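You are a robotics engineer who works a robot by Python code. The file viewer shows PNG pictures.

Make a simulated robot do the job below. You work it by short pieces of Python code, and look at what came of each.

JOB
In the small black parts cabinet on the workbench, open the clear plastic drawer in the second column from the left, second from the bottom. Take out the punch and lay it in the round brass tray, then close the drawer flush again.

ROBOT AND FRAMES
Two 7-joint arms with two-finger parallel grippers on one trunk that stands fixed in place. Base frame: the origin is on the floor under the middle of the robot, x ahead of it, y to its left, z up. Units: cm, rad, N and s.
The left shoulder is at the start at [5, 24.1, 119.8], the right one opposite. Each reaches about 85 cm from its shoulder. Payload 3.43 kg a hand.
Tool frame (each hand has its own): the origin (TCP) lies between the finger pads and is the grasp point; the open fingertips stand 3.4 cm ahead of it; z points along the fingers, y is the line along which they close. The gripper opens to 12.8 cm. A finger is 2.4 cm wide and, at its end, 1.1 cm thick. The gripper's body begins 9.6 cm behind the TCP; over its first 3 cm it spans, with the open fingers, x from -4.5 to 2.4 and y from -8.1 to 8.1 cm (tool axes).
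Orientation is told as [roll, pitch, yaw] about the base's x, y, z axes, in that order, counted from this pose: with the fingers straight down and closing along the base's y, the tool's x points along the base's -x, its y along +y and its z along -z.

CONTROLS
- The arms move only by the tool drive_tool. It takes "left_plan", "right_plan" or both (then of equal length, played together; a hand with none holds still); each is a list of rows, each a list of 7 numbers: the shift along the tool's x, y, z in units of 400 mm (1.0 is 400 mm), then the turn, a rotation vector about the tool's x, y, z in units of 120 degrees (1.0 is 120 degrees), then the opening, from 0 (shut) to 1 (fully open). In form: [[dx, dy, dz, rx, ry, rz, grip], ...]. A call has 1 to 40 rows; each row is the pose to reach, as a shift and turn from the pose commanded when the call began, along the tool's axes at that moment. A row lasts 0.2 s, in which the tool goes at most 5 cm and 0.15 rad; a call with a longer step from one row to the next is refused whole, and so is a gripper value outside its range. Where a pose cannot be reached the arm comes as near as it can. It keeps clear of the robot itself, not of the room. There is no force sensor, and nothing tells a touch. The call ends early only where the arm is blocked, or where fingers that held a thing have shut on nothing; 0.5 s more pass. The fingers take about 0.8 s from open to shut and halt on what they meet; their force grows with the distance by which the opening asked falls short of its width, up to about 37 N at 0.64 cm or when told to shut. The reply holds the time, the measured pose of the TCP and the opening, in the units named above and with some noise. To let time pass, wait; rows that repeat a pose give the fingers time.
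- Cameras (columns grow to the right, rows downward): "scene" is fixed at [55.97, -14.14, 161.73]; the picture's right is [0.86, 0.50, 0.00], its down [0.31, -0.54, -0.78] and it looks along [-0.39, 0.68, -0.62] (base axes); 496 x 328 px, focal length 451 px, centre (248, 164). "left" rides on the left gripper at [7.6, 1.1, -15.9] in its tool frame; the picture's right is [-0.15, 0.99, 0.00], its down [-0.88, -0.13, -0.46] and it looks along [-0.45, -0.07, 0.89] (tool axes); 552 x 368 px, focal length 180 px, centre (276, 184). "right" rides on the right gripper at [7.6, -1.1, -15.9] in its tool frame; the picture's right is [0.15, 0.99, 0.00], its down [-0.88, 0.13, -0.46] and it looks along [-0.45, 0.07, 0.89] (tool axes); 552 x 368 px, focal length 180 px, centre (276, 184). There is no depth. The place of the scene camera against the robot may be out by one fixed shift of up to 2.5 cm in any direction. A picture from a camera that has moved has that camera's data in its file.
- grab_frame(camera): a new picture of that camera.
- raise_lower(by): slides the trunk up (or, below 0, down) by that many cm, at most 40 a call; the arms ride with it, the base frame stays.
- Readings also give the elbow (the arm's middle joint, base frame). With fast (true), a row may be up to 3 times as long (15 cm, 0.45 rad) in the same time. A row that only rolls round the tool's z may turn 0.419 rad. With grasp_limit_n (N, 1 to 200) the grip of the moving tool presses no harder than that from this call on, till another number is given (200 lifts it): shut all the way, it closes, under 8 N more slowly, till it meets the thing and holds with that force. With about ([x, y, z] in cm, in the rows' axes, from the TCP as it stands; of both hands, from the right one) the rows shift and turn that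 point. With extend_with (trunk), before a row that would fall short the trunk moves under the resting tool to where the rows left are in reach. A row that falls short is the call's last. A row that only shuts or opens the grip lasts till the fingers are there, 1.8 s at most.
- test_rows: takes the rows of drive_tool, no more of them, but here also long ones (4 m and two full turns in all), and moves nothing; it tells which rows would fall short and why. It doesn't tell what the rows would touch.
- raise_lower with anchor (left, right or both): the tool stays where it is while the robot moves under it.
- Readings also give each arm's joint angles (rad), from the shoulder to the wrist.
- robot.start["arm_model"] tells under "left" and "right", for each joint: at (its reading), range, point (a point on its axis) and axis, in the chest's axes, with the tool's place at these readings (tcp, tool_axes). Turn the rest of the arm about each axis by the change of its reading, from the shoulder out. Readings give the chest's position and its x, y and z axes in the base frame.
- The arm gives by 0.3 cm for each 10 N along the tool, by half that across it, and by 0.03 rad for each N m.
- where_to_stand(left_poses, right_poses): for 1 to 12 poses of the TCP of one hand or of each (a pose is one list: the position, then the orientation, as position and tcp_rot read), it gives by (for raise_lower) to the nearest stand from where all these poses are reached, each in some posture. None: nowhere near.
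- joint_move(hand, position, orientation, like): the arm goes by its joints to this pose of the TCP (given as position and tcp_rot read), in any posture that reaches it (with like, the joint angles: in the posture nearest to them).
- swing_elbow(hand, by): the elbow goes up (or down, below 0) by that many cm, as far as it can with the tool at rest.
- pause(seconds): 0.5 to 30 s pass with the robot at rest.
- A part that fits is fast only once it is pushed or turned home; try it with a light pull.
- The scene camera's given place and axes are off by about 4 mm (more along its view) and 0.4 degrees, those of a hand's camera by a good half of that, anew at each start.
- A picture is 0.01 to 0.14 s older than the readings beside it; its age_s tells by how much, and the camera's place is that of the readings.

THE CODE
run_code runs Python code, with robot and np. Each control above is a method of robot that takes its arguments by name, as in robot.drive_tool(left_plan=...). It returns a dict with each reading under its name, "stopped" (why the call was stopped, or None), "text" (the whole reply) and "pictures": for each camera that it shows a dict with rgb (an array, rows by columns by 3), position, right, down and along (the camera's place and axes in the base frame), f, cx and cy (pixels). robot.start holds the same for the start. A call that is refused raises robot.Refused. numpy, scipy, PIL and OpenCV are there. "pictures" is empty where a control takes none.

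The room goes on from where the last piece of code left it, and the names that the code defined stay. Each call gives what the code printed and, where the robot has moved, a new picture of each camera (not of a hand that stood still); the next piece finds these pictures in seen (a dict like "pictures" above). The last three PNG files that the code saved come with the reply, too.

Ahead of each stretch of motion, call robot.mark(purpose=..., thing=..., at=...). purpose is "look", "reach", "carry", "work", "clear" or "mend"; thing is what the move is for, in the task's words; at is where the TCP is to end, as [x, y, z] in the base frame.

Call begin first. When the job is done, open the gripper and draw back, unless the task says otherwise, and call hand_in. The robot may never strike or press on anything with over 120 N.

Request:
begin()

```text
The code runs in /workdir/runs/start0.
t: 0.0
left_position: [17.03, 60.32, 113.85]
left_tcp_rot: [-0.001, -0.001, -0.001]
left_grip_width: 12.82
left_joint angles: [0.929, 2.309, -0.836, 1.758, 2.025, -1.702, -0.365]
left_elbow: [-10.25, 47.89, 132.84]
right_position: [30.3, 3.6, 120.93]
right_tcp_rot: [0.001, 0.002, 0.0]
right_grip_width: 12.81
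right_joint angles: [2.025, 0.07, -1.216, 1.62, -1.072, 1.894, -1.426]
right_elbow: [32.79, -24.18, 134.46]
trunk travel left (down, up): [-37.0, 3.1]
chest position: [0.04, -0.11, 119.86]
chest axes: [[1.0, 0.0, 0.0], [0.0, 1.0, 0.0], [0.0, 0.0, 1.0]]
at 0 s; pictures: scene, right, left
```

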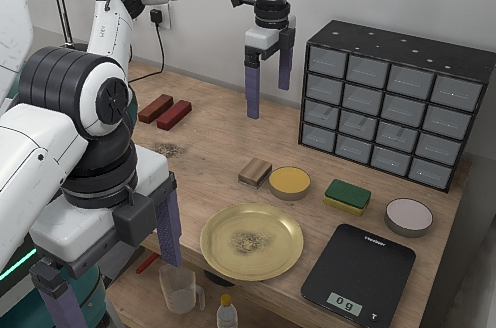

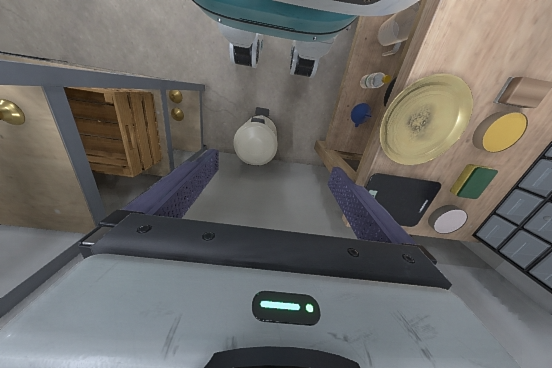

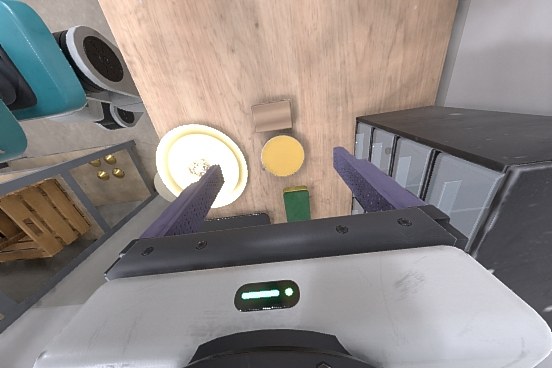

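```python
from PIL import Image
import json
s=robot.start
print(s.keys())
print(s['text'])
for k,p in s['pictures'].items():
    print(k,{a:(b if a!='rgb' else b.shape) for a,b in p.items()})
print(s['arm_model'])
def crop(p,box,sc,name):
    im=Image.fromarray(np.asarray(p['rgb']).astype(np.uint8)).crop(box)
    im=im.resize((im.width*sc,im.height*sc),Image.BICUBIC); im.save(name)
P=s['pictures']
crop(P['scene'],(0,0,496,328),3,'a.png')
crop(P['scene'],(286,10,496,200),6,'b.png')
crop(P['left'],(0,0,552,368),3,'c.png')
```

```text
dict_keys(['stopped', 'text', 't', 'left_position', 'left_tcp_rot', 'left_grip_width', 'left_joint angles', 'left_elbow', 'right_position', 'right_tcp_rot', 'right_grip_width', 'right_joint angles', 'right_elbow', 'trunk travel left (down, up)', 'chest position', 'chest axes', 'pictures', 'arm_model'])
t: 0.0
left_position: [17.03, 60.32, 113.85]
left_tcp_rot: [-0.001, -0.001, -0.001]
left_grip_width: 12.82
left_joint angles: [0.929, 2.309, -0.836, 1.758, 2.025, -1.702, -0.365]
left_elbow: [-10.25, 47.89, 132.84]
right_position: [30.3, 3.6, 120.93]
right_tcp_rot: [0.001, 0.002, 0.0]
right_grip_width: 12.81
right_joint angles: [2.025, 0.07, -1.216, 1.62, -1.072, 1.894, -1.426]
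right_elbow: [32.79, -24.18, 134.46]
trunk travel left (down, up): [-37.0, 3.1]
chest position: [0.04, -0.11, 119.86]
chest axes: [[1.0, 0.0, 0.0], [0.0, 1.0, 0.0], [0.0, 0.0, 1.0]]
scene {'position': array([ 55.97, -14.14, 161.73]), 'right': array([0.8636, 0.5041, 0.    ]), 'down': array([ 0.3135, -0.5371, -0.7831]), 'along': array([-0.3948,  0.6763, -0.6219]), 'f': 450.6, 'cx': 248.0, 'cy': 164.0, 'age_s': 0.083, 'rgb': (328, 496, 3)}
right {'position': array([ 22.72,   2.66, 136.79]), 'right': array([-0.1461,  0.9893, -0.001 ]), 'down': array([0.8802, 0.1304, 0.4563]), 'along': array([ 0.4515,  0.0659, -0.8898]), 'f': 179.5, 'cx': 276.0, 'cy': 184.0, 'age_s': 0.022, 'rgb': (368, 552, 3)}
left {'position': array([  9.45,  61.43, 130.04]), 'right': array([ 1.468e-01,  9.891e-01, -2.000e-04]), 'down': array([ 0.8806, -0.1305,  0.4557]), 'along': array([ 0.4507, -0.0671, -0.8901]), 'f': 179.5, 'cx': 276.0, 'cy': 184.0, 'age_s': 0.032, 'rgb': (368, 552, 3)}
{'left': {'at': [0.92834, 2.3089, -0.83514, 1.75702, 2.02458, -1.70152, -0.36425], 'range': [[-1.15192, 2.96706], [-0.40143, 2.56563], [-2.56563, 2.56563], [0.03491, 2.51327], [-2.86234, 2.86234], [-2.00713, 2.00713], [-3.00197, 3.00197]], 'point': [[5.0, 17.68, 0.0], [5.0, 24.12, 0.0], [-0.01, 30.99, 3.75], [-10.02, 48.04, 12.91], [-1.87, 53.07, 15.04], [17.03, 60.28, 17.7], [17.03, 60.28, 12.2]], 'axis': [[0.0, -1.0, 0.0], [0.5991, 0.0, 0.8007], [0.5388, -0.7397, -0.4031], [-0.0467, 0.4516, -0.891], [-0.9264, -0.3532, -0.1304], [0.3563, -0.9344, -0.0002], [0.0, -0.0003, 1.0]], 'slides': [False, False, False, False, False, False, False], 'tcp': [17.03, 60.29, -5.9], 'tool_axes': [[-1.0, -0.0001, 0.0], [-0.0001, 1.0, 0.0003], [0.0, 0.0003, -1.0]]}, 'right': {'at': [2.02493, 0.06912, -1.21719, 1.61984, -1.07181, 1.89403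, -1.42541], 'range': [[-1.15192, 2.96706], [-0.40143, 2.56563], [-2.56563, 2.56563], [0.03491, 2.51327], [-2.86234, 2.86234], [-2.00713, 2.00713], [-3.00197, 3.00197]], 'point': [[5.0, -17.67, 0.0], [5.0, -24.11, 0.0], [13.34, -24.76, 4.07], [32.6, -24.39, 14.25], [33.07, -15.43, 18.2], [30.26, 3.71, 24.69], [30.26, 3.71, 19.19]], 'axis': [[0.0, -1.0, 0.0], [0.4387, 0.0, -0.8986], [0.8965, -0.0691, 0.4376], [-0.4331, -0.3454, 0.8325], [-0.1375, 0.9382, 0.3177], [-0.9894, -0.145, 0.0], [0.0, 0.0, -1.0]], 'slides': [False, False, False, False, False, False, False], 'tcp': [30.26, 3.71, 1.09], 'tool_axes': [[-1.0, -0.0001, 0.0], [-0.0001, 1.0, 0.0], [0.0, 0.0, -1.0]]}}
at 0 s; pictures: a.png, b.png, c.png
```

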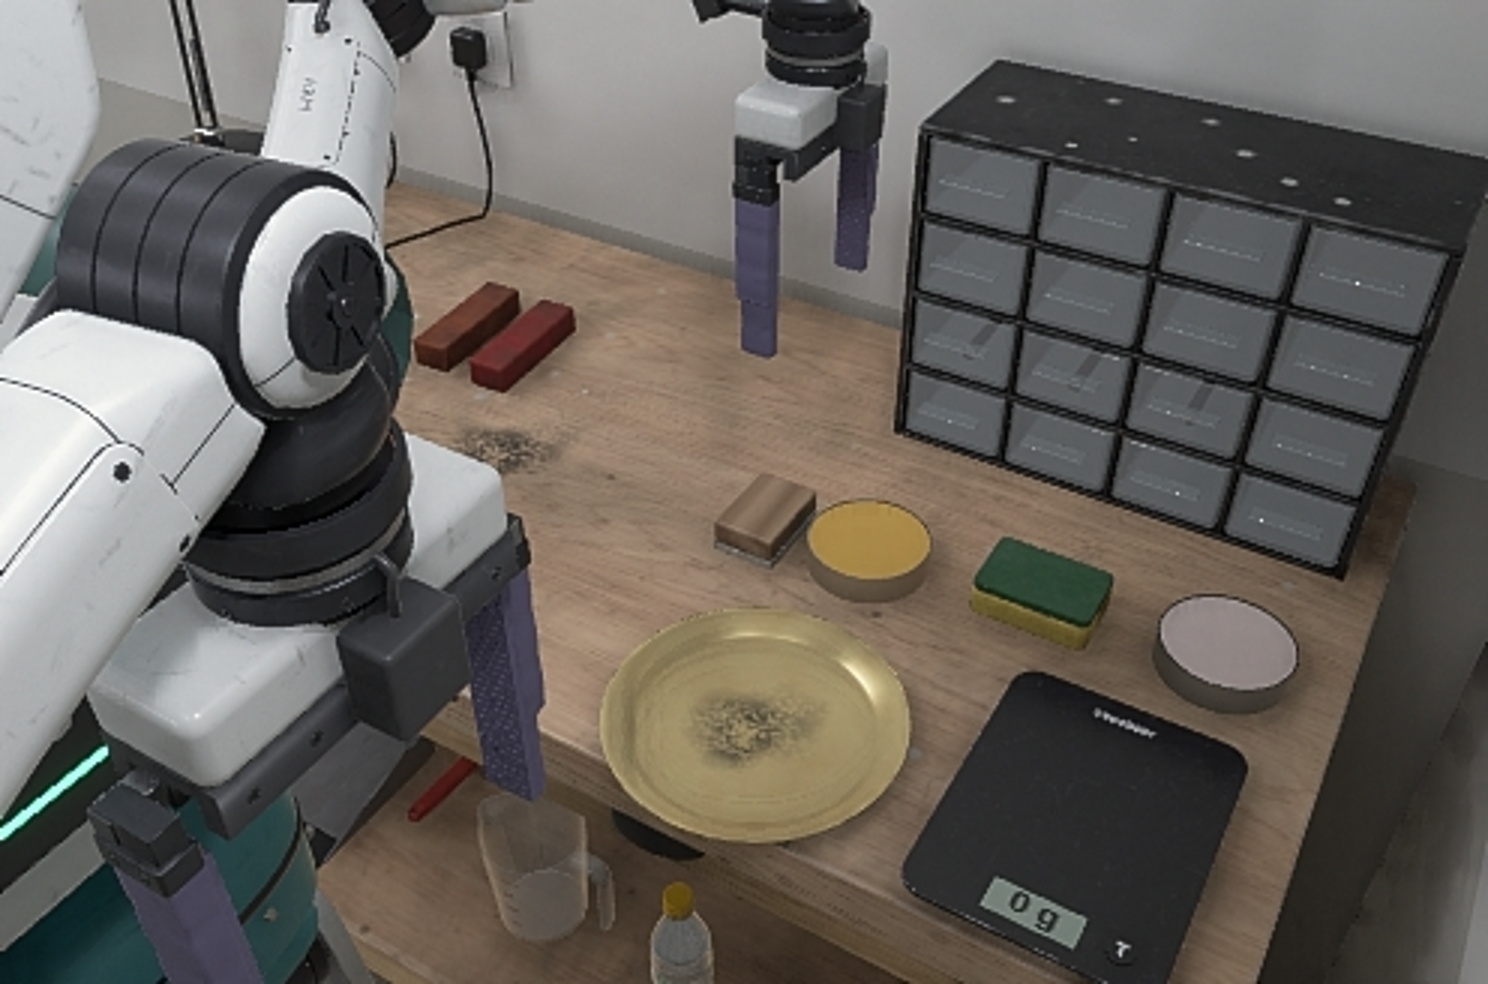

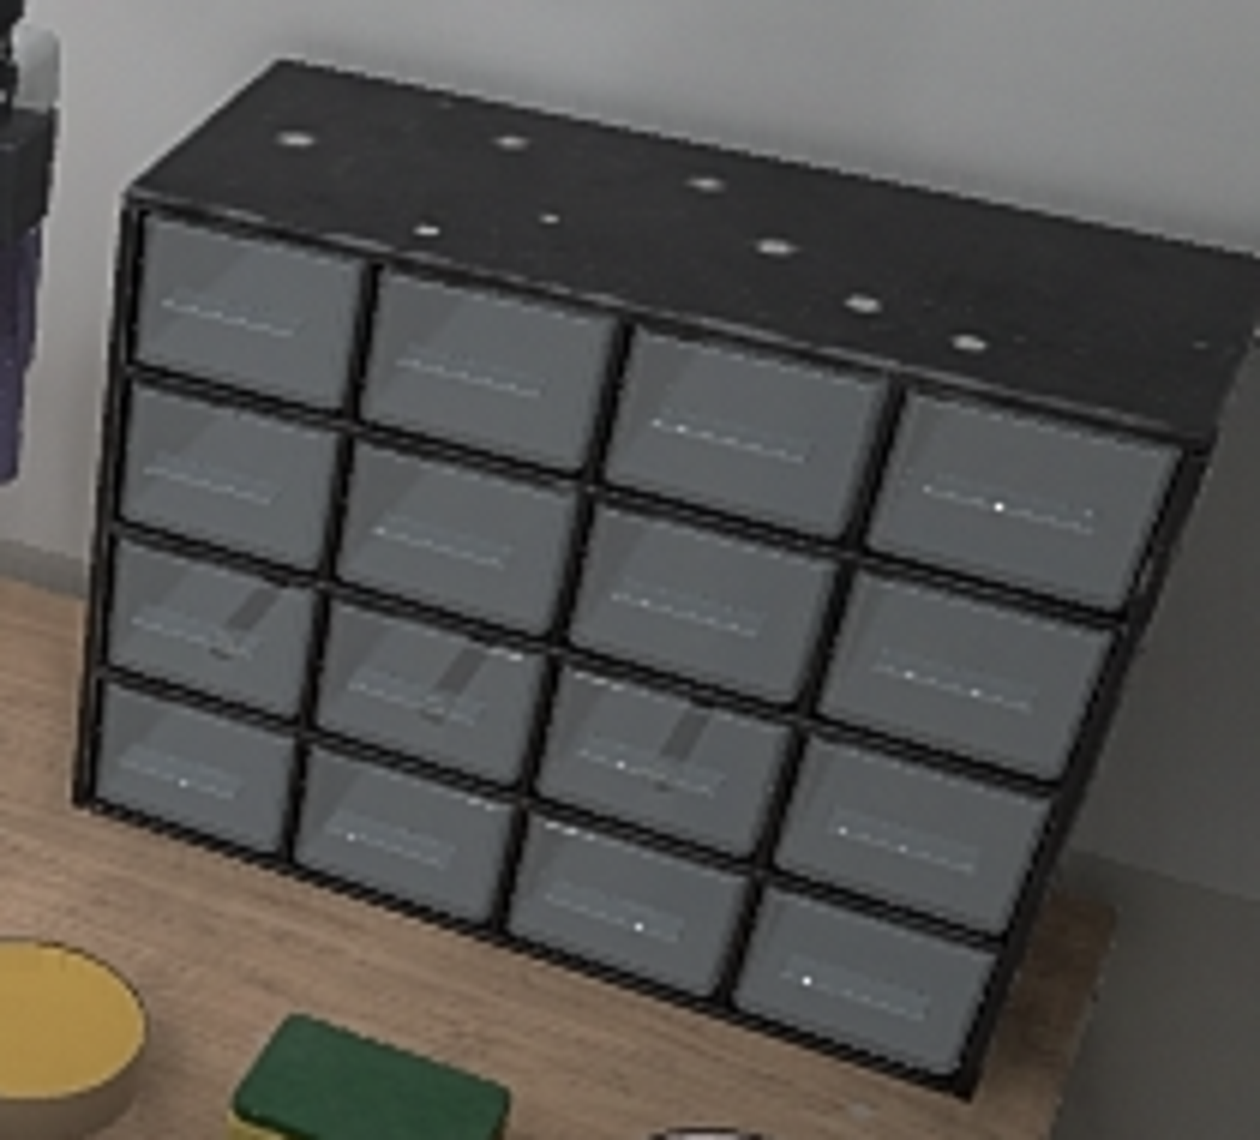

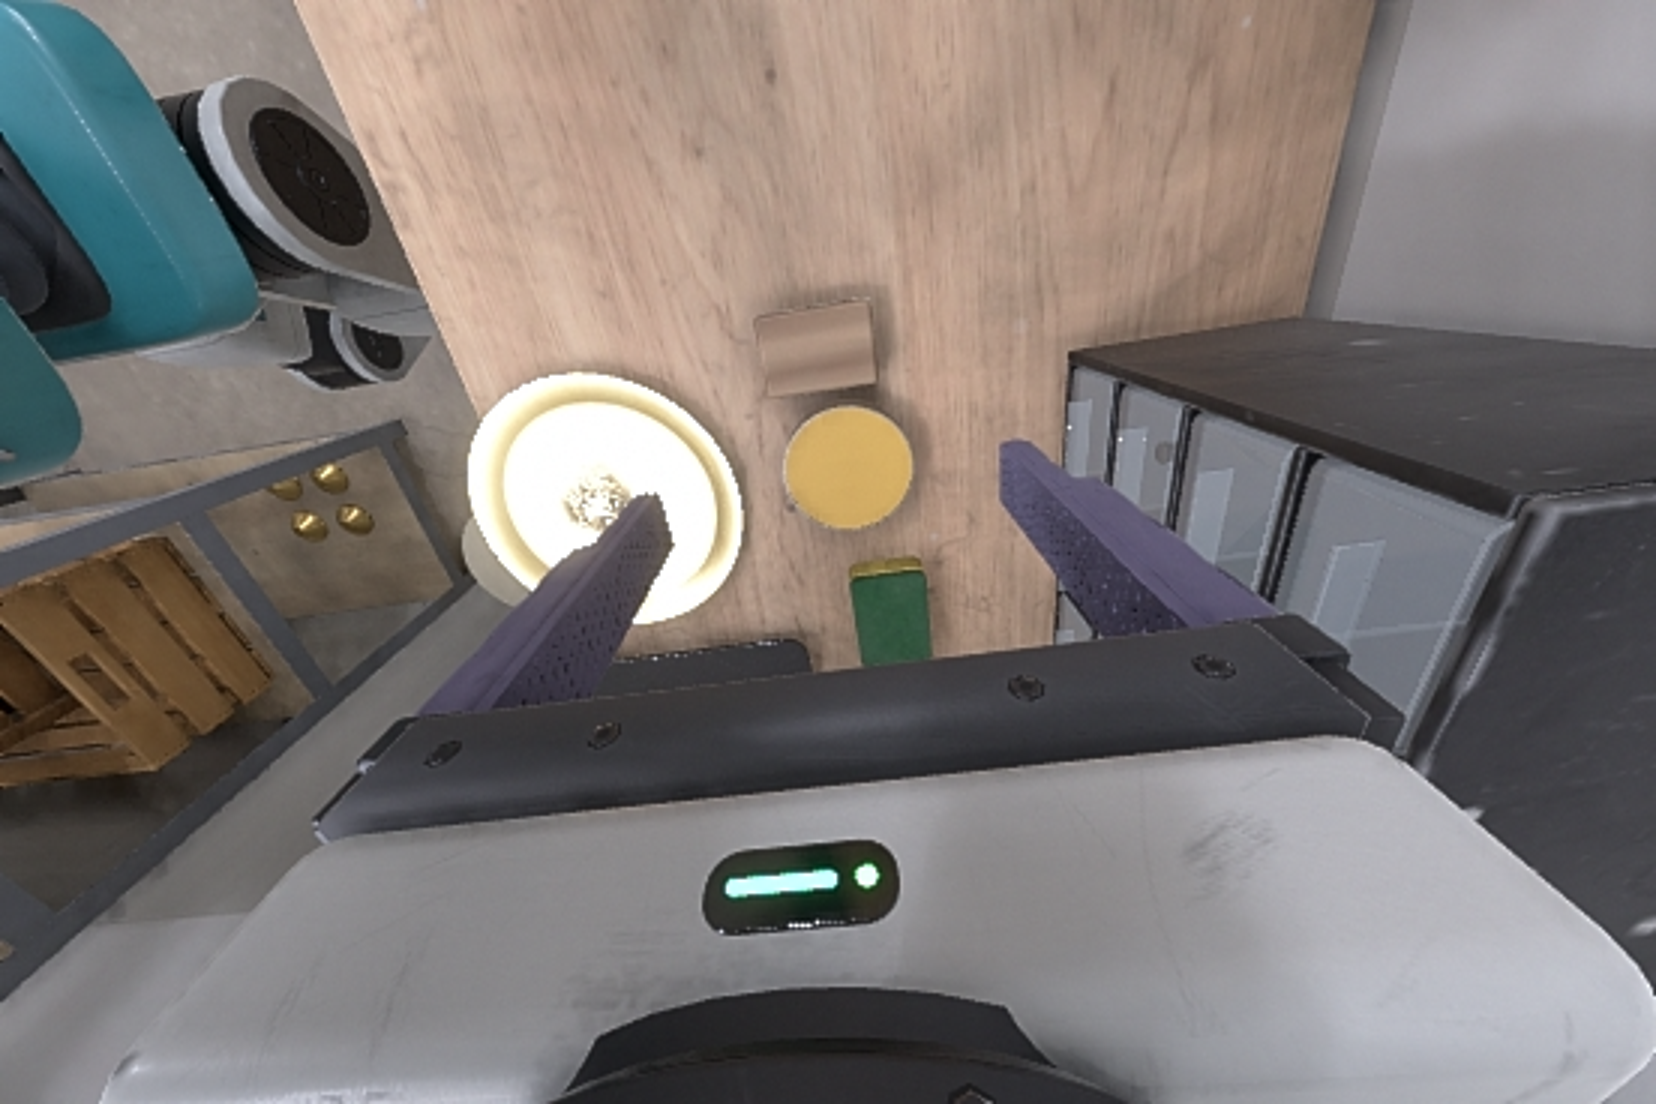

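```python
def grab(cam,n=8):
    ims=[]
    for i in range(n):
        r=robot.grab_frame(camera=cam)
        p=r['pictures'][cam]; ims.append(np.asarray(p['rgb']).astype(float))
    p=dict(p); p['rgb']=np.mean(ims,0); return p
A={c:grab(c) for c in ['scene','left','right']}
def crop(p,box,sc,name,gain=1,off=0,grid=10):
    from PIL import ImageDraw
    a=np.clip((np.asarray(p['rgb']).astype(float)-off)*gain,0,255)
    im=Image.fromarray(a.astype(np.uint8)).crop(box)
    im=im.resize((im.width*sc,im.height*sc),Image.BICUBIC)
    d=ImageDraw.Draw(im)
    if grid:
        for u in range((box[0]//grid+1)*grid,box[2],grid):
            d.line([((u-box[0])*sc,0),((u-box[0])*sc,8)],fill=(255,0,0)); d.text(((u-box[0])*sc+2,8),str(u),fill=(255,255,0))
        for v in range((box[1]//grid+1)*grid,box[3],grid):
            d.line([(0,(v-box[1])*sc),(8,(v-box[1])*sc)],fill=(255,0,0)); d.text((10,(v-box[1])*sc-4),str(v),fill=(255,255,0))
    im.save(name); return im
crop(A['right'],(352,40,552,310),5,'a.png')
crop(A['scene'],(296,80,416,180),11,'b.png',gain=2.2,off=20)
crop(A['left'],(340,90,552,270),7,'c.png')
```

```text
at 0 s; pictures: a.png, b.png, c.png
```

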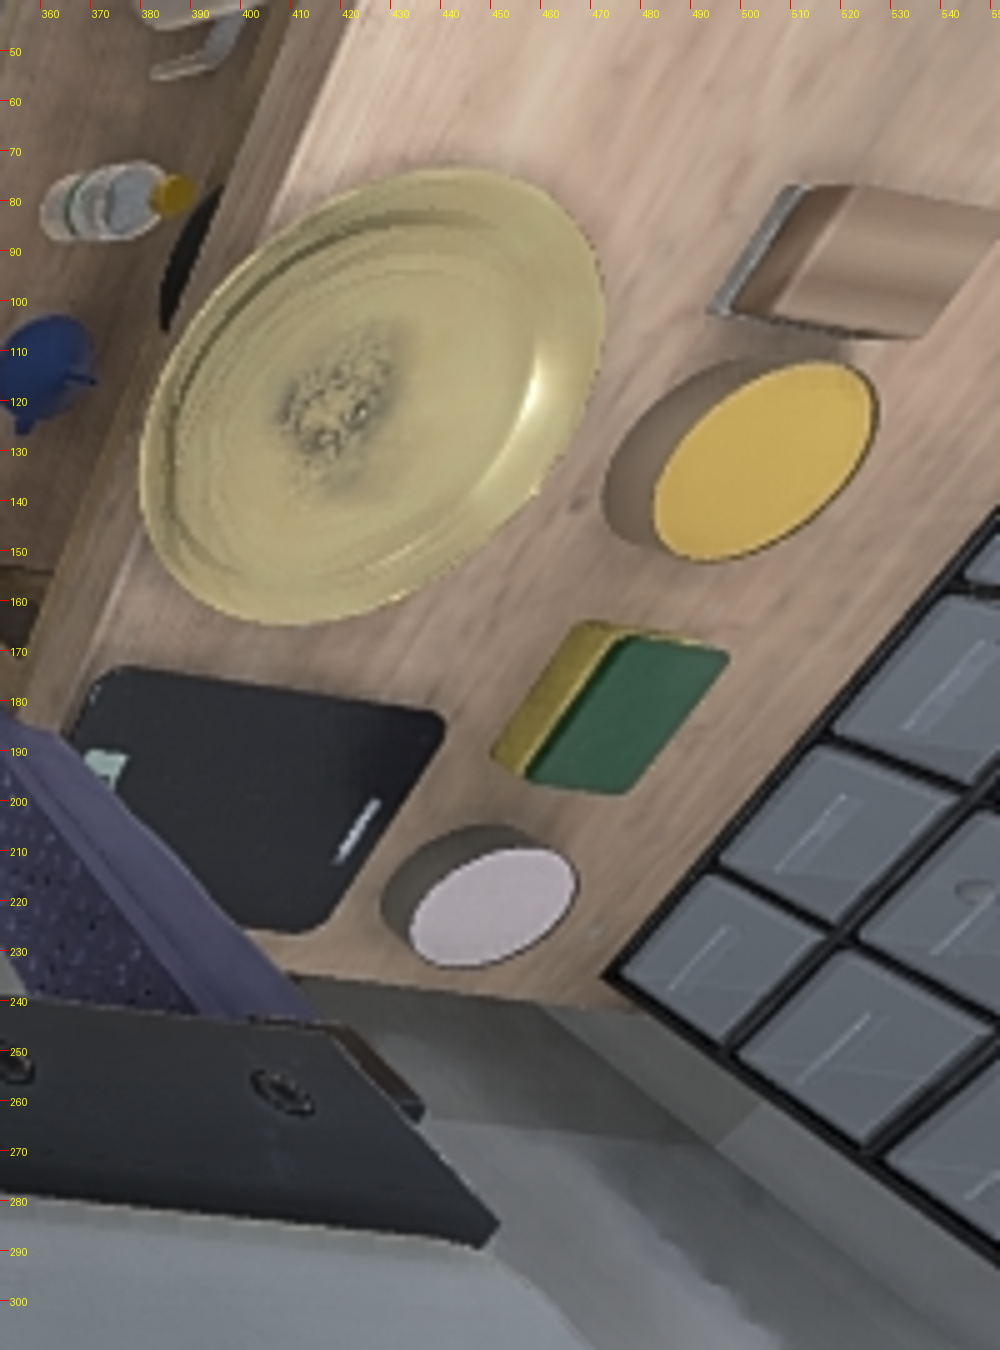

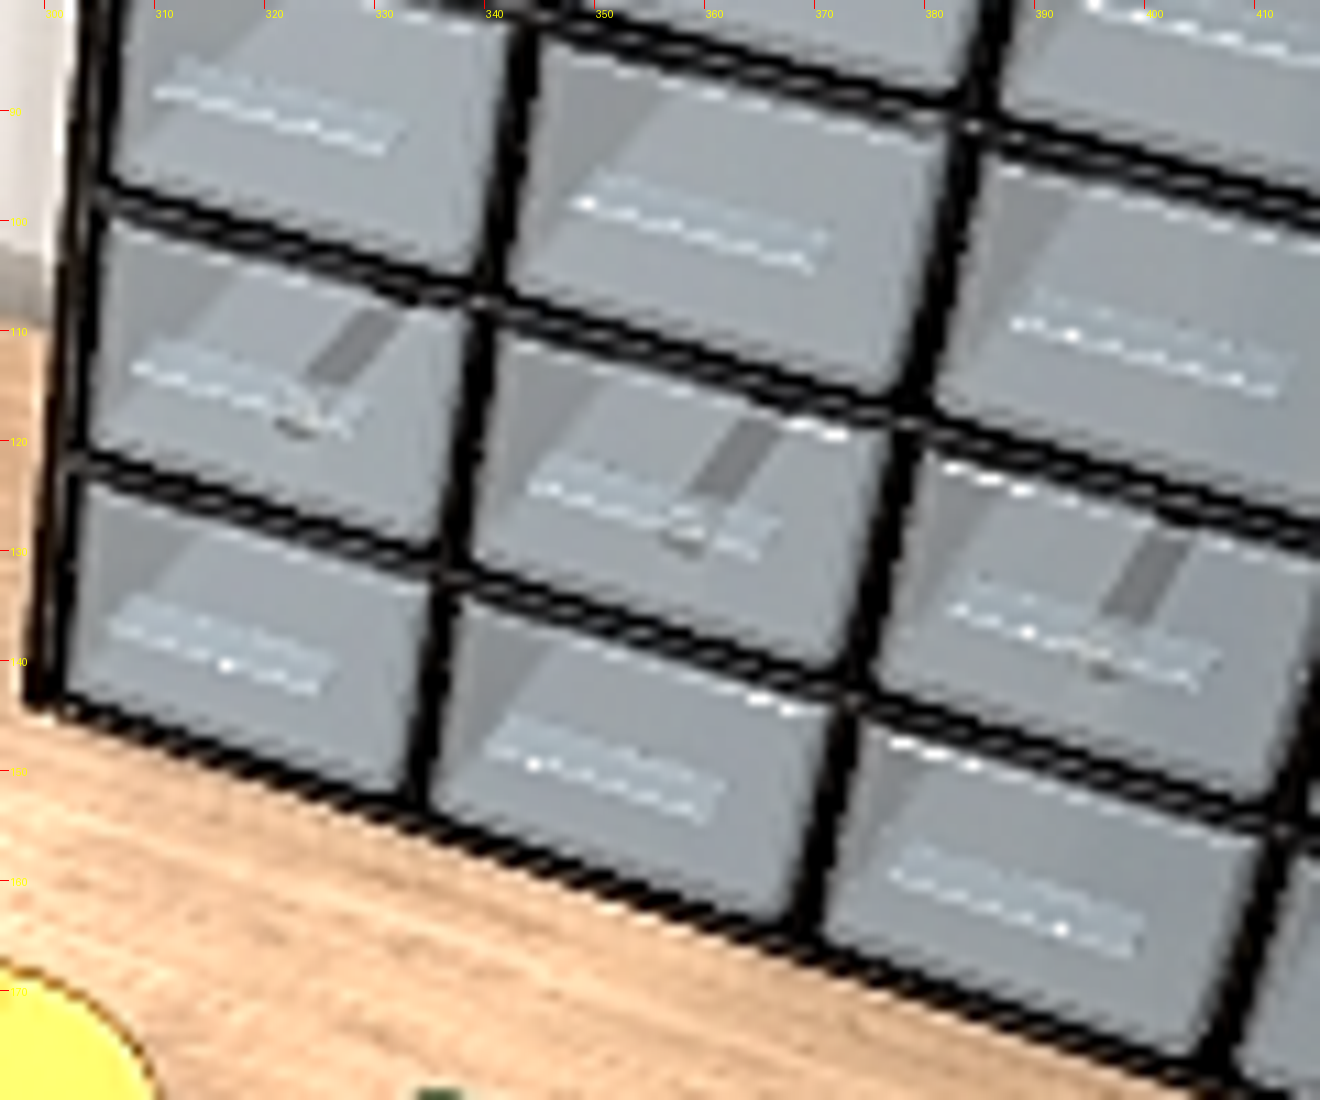

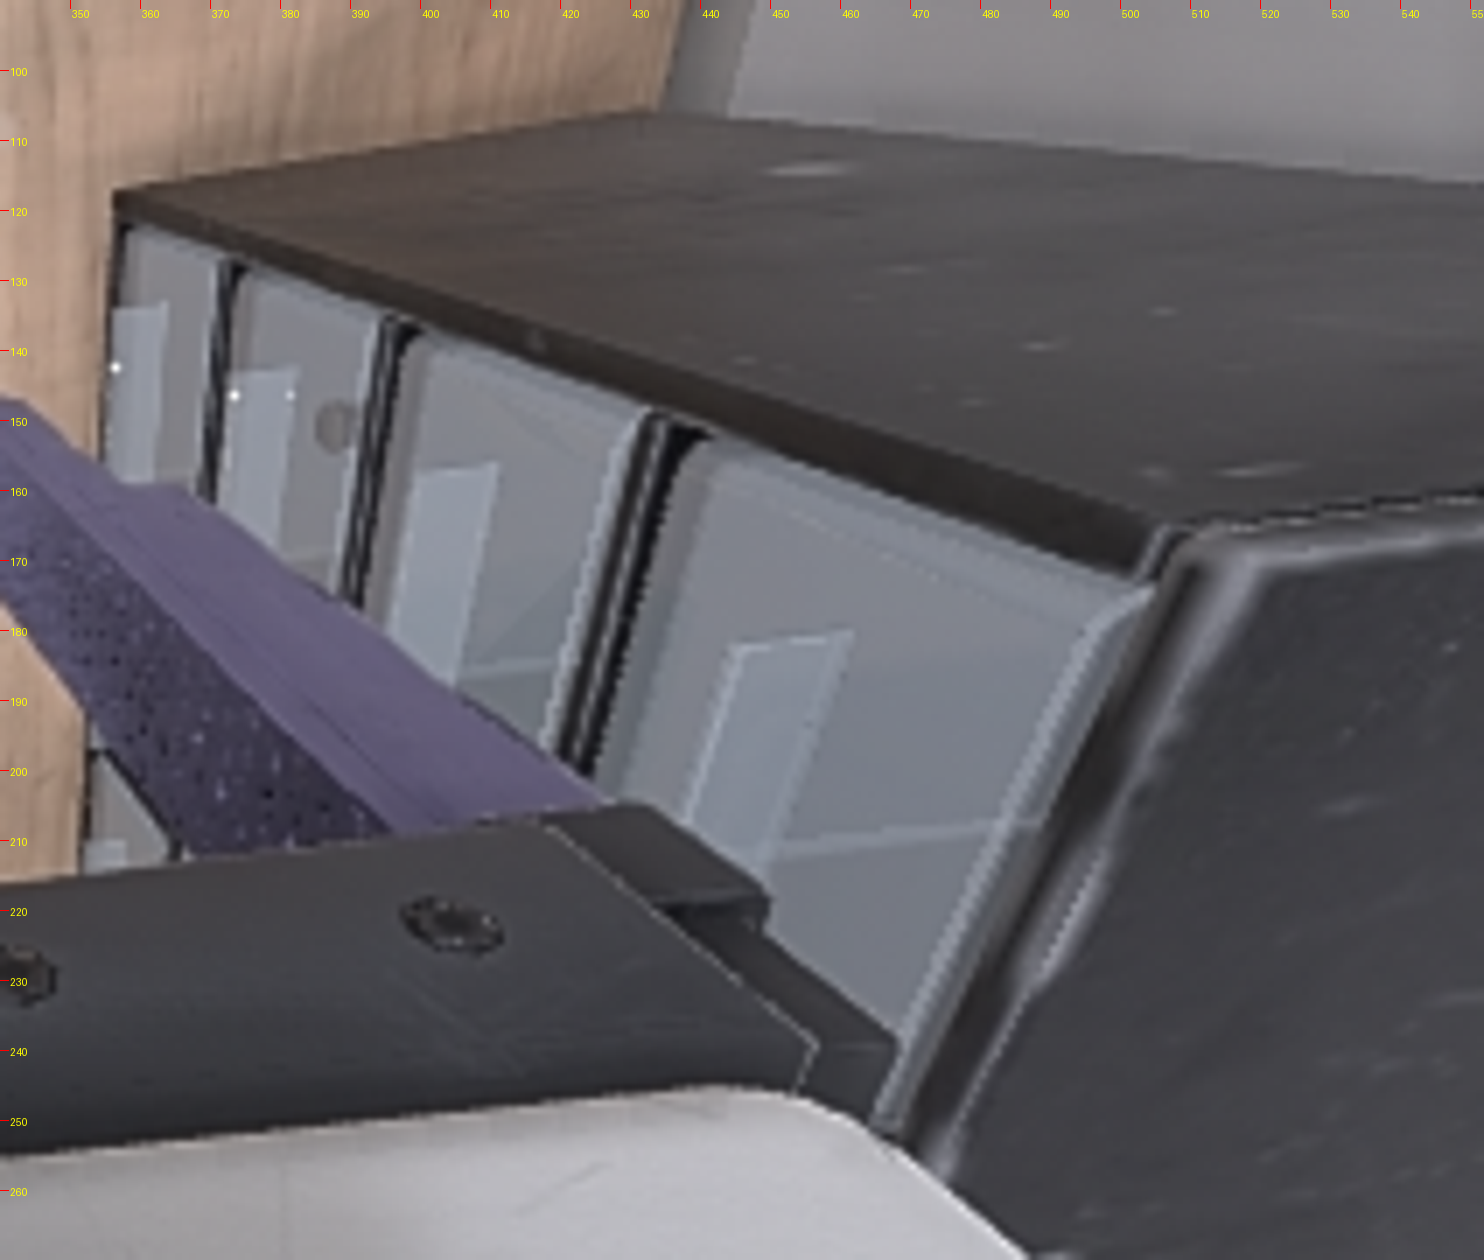

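```python
from scipy.optimize import least_squares
from scipy.spatial.transform import Rotation as Rot, Slerp
def ray(p,u,v):
    d=np.array(p['along'])+(u-p['cx'])/p['f']*np.array(p['right'])+(v-p['cy'])/p['f']*np.array(p['down'])
    return np.array(p['position'],float),d/np.linalg.norm(d)
def proj(p,X):
    d=np.asarray(X,float)-np.array(p['position'])
    z=d@np.array(p['along'])
    return np.stack([p['cx']+p['f']*(d@np.array(p['right']))/z,p['cy']+p['f']*(d@np.array(p['down']))/z],-1)
def onz(p,u,v,z):
    o,d=ray(p,u,v); return o+d*(z-o[2])/d[2]
def adj(p,dp,dr):
    q=dict(p); R=Rot.from_rotvec(dr).as_matrix()
    q['position']=np.array(p['position'])+dp
    for k in ['right','down','along']: q[k]=R@np.array(p[k])
    return q
def model(x):
    O=x[0:3]; yaw=x[3]; W,H,D=x[4:7]; m,mz=x[7:9]
    ex=np.array([np.cos(yaw),np.sin(yaw),0]); ey=np.array([-np.sin(yaw),np.cos(yaw),0]); ez=np.array([0,0,1.])
    C=lambda a,b,c:O+a*ex+b*ey+c*ez
    G=lambda i,j:C(m+(W-2*m)*i/4,0,mz+(H-2*mz)*j/4)
    return C,G,W,H,D
def res(x,pr=False):
    C,G,W,H,D=model(x)
    S=adj(A['scene'],x[9:12],x[12:15]);L=adj(A['left'],x[15:18],x[18:21]);R=adj(A['right'],x[21:24],x[24:27])
    Y=x[27:30];K=x[30:33]
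    obs=[(S,C(0,0,0),(298.1,144.3)),(S,C(0,0,H),(306.3,42)),(S,C(0,D,H),(332.5,19.5)),(S,C(W,0,H),(488.5,83.3)),(S,C(W,0,0),(447.7,193.7)),
     (S,Y,(289.7,180)),(S,K,(409.3,213.7)),
     (S,G(1,2),(339.8,107.3)),(S,G(1,1),(336.6,132)),(S,G(2,2),(378.3,118)),(S,G(2,1),(373.1,143.3)),(S,G(2,3),(384,91.5)),(S,G(3,1),(412.2,155.2)),(S,G(1,3),(343.9,81.3)),
     (L,C(0,0,0),(356,117)),(L,C(0,0,H),(511,164.5)),(L,C(0,D,0),(432,105.5)),(L,Y,(283,155.7)),
     (R,C(W,0,0),(472,235)),(R,Y,(504.6,132.6)),(R,K,(450.4,221.8)),(R,G(3,1),(520,228)),(R,G(2,1),(547,199))]
    r=[proj(c,X)-np.array(uv) for c,X,uv in obs]
    if pr: print(np.round(r,1).tolist())
    return np.concatenate(r+[x[9:12]/1.5*.7,x[12:15]/0.007*.7,x[15:18]/.25*.7,x[18:21]/.004*.7,x[21:24]/.25*.7,x[24:27]/.004*.7])
x0=np.zeros(33); x0[:9]=[15,77,85,0,36,26,15,.3,.3]; x0[27:33]=[24,60,88,45,62,88]
f=least_squares(res,x0); res(f.x,True); print(np.round(f.x,3))
cov=np.linalg.inv(f.jac.T@f.jac)*.5; print(np.round(np.sqrt(np.diag(cov))[:12],2))
X0=f.x
```

```text
[[-0.1, -0.3], [0.2, -0.2], [0.3, 0.1], [0.3, -0.1], [0.3, -0.4], [0.0, -0.1], [-0.0, 0.0], [0.0, 0.4], [-0.3, -0.0], [-0.2, 0.5], [-0.2, -0.1], [-0.2, 0.1], [0.0, -0.0], [-0.3, 0.1], [0.1, -0.2], [0.0, 0.2], [-0.1, -0.0], [0.0, 0.0], [0.1, 0.1], [-0.0, -0.0], [0.0, 0.0], [-0.2, -0.9], [0.2, 0.3]]
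[ 1.7091e+01  7.8450e+01  8.7724e+01 -3.0000e-03  3.9848e+01  2.9652e+01
  1.6185e+01  5.9000e-01  3.5200e-01  1.0100e-01 -1.1670e+00 -7.7900e-01
 -3.0000e-03  1.0000e-03  1.0000e-03  1.4900e-01  4.7000e-02  1.5300e-01
  1.0000e-03 -0.0000e+00 -0.0000e+00 -1.5100e-01 -1.5000e-02 -1.3200e-01
 -3.0000e-03  2.0000e-03  3.0000e-03  2.2889e+01  6.1177e+01  8.9981e+01
  5.0920e+01  6.3623e+01  9.0459e+01]
[0.25 0.46 0.55 0.01 0.4  0.35 0.26 0.18 0.17 0.72 0.73 0.65]
at 0 s; pictures: none, as the robot has not moved
```

```python
np.set_printoptions(suppress=True,precision=2,linewidth=160)
x=X0
S=adj(A['scene'],x[9:12],x[12:15]);L=adj(A['left'],x[15:18],x[18:21]);Rr=adj(A['right'],x[21:24],x[24:27])
def ony(p,u,v,y):
    o,d=ray(p,u,v); return o+d*(y-o[1])/d[1]
def onx(p,u,v,y):
    o,d=ray(p,u,v); return o+d*(y-o[0])/d[0]
def tri(*obs):
    M=np.zeros((3,3));b=np.zeros(3)
    for p,u,v in obs:
        o,d=ray(p,u,v);Q=np.eye(3)-np.outer(d,d);M+=Q;b+=Q@o
    X=np.linalg.solve(M,b); return X,[np.round(proj(p,X)-[u,v],1) for p,u,v in obs]
for b,fr in [((462,180),(444,182.5)),((411.3,156),(399,157.5)),((382.5,142.5),(372.5,143.3)),((363.8,133),(355.5,134))]:
    B=ony(L,*b,78.45); print(B,onz(L,*fr,B[2]))
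for b,fr in [((367,127),(365,130.5)),((346.5,121),(343.8,123.8))]:
    B=ony(S,*b,78.42); print('scene',B,onz(S,*fr,B[2]))
print('drawer corners',[ony(S,*q,78.42) for q in [(341.3,109.7),(377,119.8),(372,141),(338.5,130.7)]])
print('punch end col1',tri((S,323,117.8),(L,388,151)))
print('punch end col3',tri((S,396,139.7),(Rr,547,218.5)))
# tray
for z in [88,89,90]:
    print(z,[onz(S,u/3,v/3,z) for u,v in [(600,722),(911,722),(757,608),(757,842)]])
    print(z,[onz(L,u/3,v/3,z) for u,v in [(468,470),(745,515),(585,372),(645,623)]])
print('sponge',tri((S,1003/3,537/3),(L,925/3,570/3),(Rr,498,171)))
print('block',tri((S,769/3,473/3),(L,868/3,305/3)))
print('block',tri((S,771/3,548/3),(L,767/3,396/3),(Rr,507,101.5)))
```

```text
[ 19.9   78.45 114.31] [ 19.93  76.77 114.31]
[ 19.9   78.45 106.88] [ 19.87  76.84 106.88]
[19.91 78.45 99.52] [19.8  76.76 99.52]
[19.78 78.45 92.13] [19.73 76.75 92.13]
scene [34.8  78.42 99.36] [34.88 76.72 99.36]
scene [29.53 78.42 99.37] [29.4  76.89 99.37]
drawer corners [array([ 27.79,  78.42, 102.11]), array([ 36.81,  78.42, 102.1 ]), array([36.67, 78.42, 95.83]), array([27.87, 78.42, 95.89])]
punch end col1 (array([22.56, 81.09, 96.7 ]), [array([ 0.5, -0.4]), array([-0.8, -0.6])])
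punch end col3 (array([41.88, 80.3 , 96.97]), [array([-0. , -0.1]), array([-0.2, -0.1])])
88 [array([14.19, 35.7 , 88.  ]), array([33.36, 46.87, 88.  ]), array([18.01, 51.55, 88.  ]), array([29.03, 32.35, 88.  ])]
88 [array([19.19, 30.37, 88.  ]), array([26.43, 51.86, 88.  ]), array([13.24, 42.5 , 88.  ]), array([35.86, 40.13, 88.  ])]
89 [array([14.77, 35.  , 89.  ]), array([33.67, 46.01, 89.  ]), array([18.53, 50.63, 89.  ]), array([29.41, 31.7 , 89.  ])]
89 [array([18.97, 31.11, 89.  ]), array([26.03, 52.09, 89.  ]), array([13.16, 42.95, 89.  ]), array([35.24, 40.64, 89.  ])]
90 [array([15.34, 34.3 , 90.  ]), array([33.98, 45.16, 90.  ]), array([19.05, 49.72, 90.  ]), array([29.78, 31.05, 90.  ])]
90 [array([18.74, 31.84, 90.  ]), array([25.63, 52.32, 90.  ]), array([13.07, 43.4 , 90.  ]), array([34.62, 41.15, 90.  ])]
sponge (array([32.45, 66.23, 90.6 ]), [array([0.7, 0.2]), array([-0.4, -0.2]), array([ 0.7, -0.3])])
block (array([11.83, 63.99, 90.59]), [array([-0.7,  0.1]), array([0.5, 0.7])])
block (array([16.56, 56.04, 90.35]), [array([-0.5, -0.5]), array([ 0.2, -0.1]), array([-1. ,  0.7])])
at 0 s; pictures: none, as the robot has not moved
```

```python
from scipy.interpolate import PchipInterpolator, CubicSpline
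R0=np.diag([-1.,1,-1])
def Rrpy(rpy): return Rot.from_euler('xyz',rpy).as_matrix()@R0
def rpy(R): return Rot.from_matrix(R@R0.T).as_euler('xyz')
def Rt(th,yaw=0):
    t=np.radians(th)
    M=np.array([[0,np.cos(t),np.sin(t)],[1,0,0],[0,np.sin(t),-np.cos(t)]]).T
    return Rot.from_euler('z',yaw,degrees=True).as_matrix()@M
cmd={'p':np.array([17.03,60.30,113.87]),'R':Rrpy([0,0,0]),'g':1.0}
def torows(poses):
    rows=[]
    for p,R,g in poses:
        d=cmd['R'].T@(np.asarray(p)-cmd['p'])/40
        r=Rot.from_matrix(cmd['R'].T@R).as_rotvec()/np.radians(120)
        rows.append([float(v) for v in list(d)+list(r)+[np.clip(g,0,1)]])
    return rows
def path(wps,v=3.0,w=0.11,nmin=3):
    W=[(cmd['p'],cmd['R'],cmd['g'])]+[(np.array(p,float),R,g) for p,R,g in wps]
    T=[0]
    for a,b in zip(W[:-1],W[1:]):
        T.append(T[-1]+max(np.linalg.norm(b[0]-a[0])/v,Rot.from_matrix(a[1].T@b[1]).magnitude()/w,0.3))
    T=np.array(T)
    Y=np.array([list(p)+list(Rot.from_matrix(cmd['R'].T@R).as_rotvec())+[g] for p,R,g in W])
    F=PchipInterpolator(T,Y)
    n=max(nmin,int(np.ceil(T[-1]+2)))
    vel=np.minimum(1,np.minimum(np.arange(n)+.7,n-np.arange(n)-.3)/2.5); s=np.cumsum(vel)/vel.sum()*T[-1]
    return [(y[:3],cmd['R']@Rot.from_rotvec(y[3:6]).as_matrix(),y[6]) for y in F(s)]
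def drive(poses,**k):
    global last
    r=robot.drive_tool(left_plan=torows(poses),**k); last=r
    p,R,g=poses[-1]
    if r['stopped'] is None: cmd.update(p=np.array(p,float),R=R,g=float(g))
    else: cmd.update(p=np.array(r['left_position']),R=Rrpy(r['left_tcp_rot']),g=float(g))
    print(r['text']); print('cmd',cmd['p'],np.round(rpy(cmd['R']),3).tolist())
    return r
pre=([32.15,70.5,105.5],Rt(48),0.62)
ps=path([pre]); print(len(ps))
print(robot.test_rows(left_plan=torows(ps))['text'])
for yaw in [0,-30,30]:
    seq=[ps[5],ps[10],pre,([32.15,75,101],Rt(48),.6),([32.15,63.5,101],Rt(48),.6),([32.15,64,109],Rt(35),.3),([32.15,72,107],Rt(25),.3),([32.15,72.5,99.5],Rt(25),.3),([32.15,69,110],Rt(25),.3),([27,48,106],Rt(25,yaw),.3),([24,40,92],Rt(25,yaw),.3)]
    print(yaw,robot.test_rows(left_plan=torows(seq))['text'])
```

```text
18
every row is in reach
0 left hand would fall short: row 11 (row 11: joint 4 at its end (1 is at the shoulder); short by 7.2 cm and 0.0 rad; the last pose is in reach with the trunk moved by -20.0 cm; with extend_with the robot looks for a place from which the rows are in reach)
-30 left hand would fall short: row 11 (row 11: joint 4 at its end (1 is at the shoulder); short by 14.2 cm and 0.0 rad; the last pose is in reach with the trunk moved by -25.0 cm; with extend_with the robot looks for a place from which the rows are in reach)
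30 every row is in reach
at 0 s; pictures: scene
```

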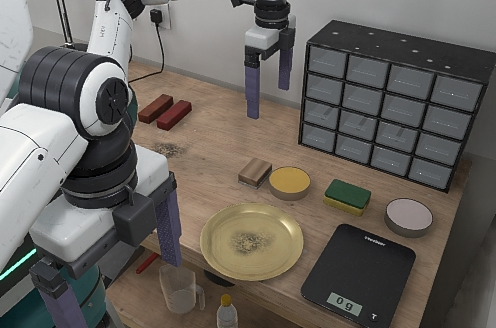

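```python
pre=([32.15,70.9,104.2],Rt(48),0.58)
robot.mark(purpose="reach",thing="pull tab of the clear drawer, second column, second from the bottom",at=[32.15,74.8,100.7])
r=drive(path([pre],w=0.125))
B={c:grab(c) for c in ['scene','left']}
crop(B['left'],(176,70,376,230),7,'a.png',gain=1.5,off=20)
crop(B['scene'],(270,50,420,190),8,'b.png',gain=1.7,off=10)
```

```text
t: 3.6
left_position: [32.17, 71.06, 104.2]
left_tcp_rot: [-0.005, 0.836, -1.571]
left_grip_width: 7.52
left_joint angles: [0.318, 1.918, -0.604, 1.848, 0.983, -1.405, -1.271]
left_elbow: [3.53, 53.41, 129.46]
right_position: [30.3, 3.6, 120.93]
right_tcp_rot: [0.001, 0.002, 0.0]
right_grip_width: 12.81
right_joint angles: [2.025, 0.07, -1.216, 1.62, -1.072, 1.894, -1.426]
right_elbow: [32.79, -24.18, 134.46]
left joints allow a turn about the tool's z of: [1.92, -4.363]
trunk travel left (down, up): [-37.0, 3.1]
chest position: [0.04, -0.11, 119.86]
chest axes: [[1.0, 0.0, 0.0], [0.0, 1.0, 0.0], [0.0, 0.0, 1.0]]
cmd [ 32.15  70.9  104.2 ] [0.0, 0.838, -1.571]
at 4 s; pictures: scene, left, a.png, b.png
```

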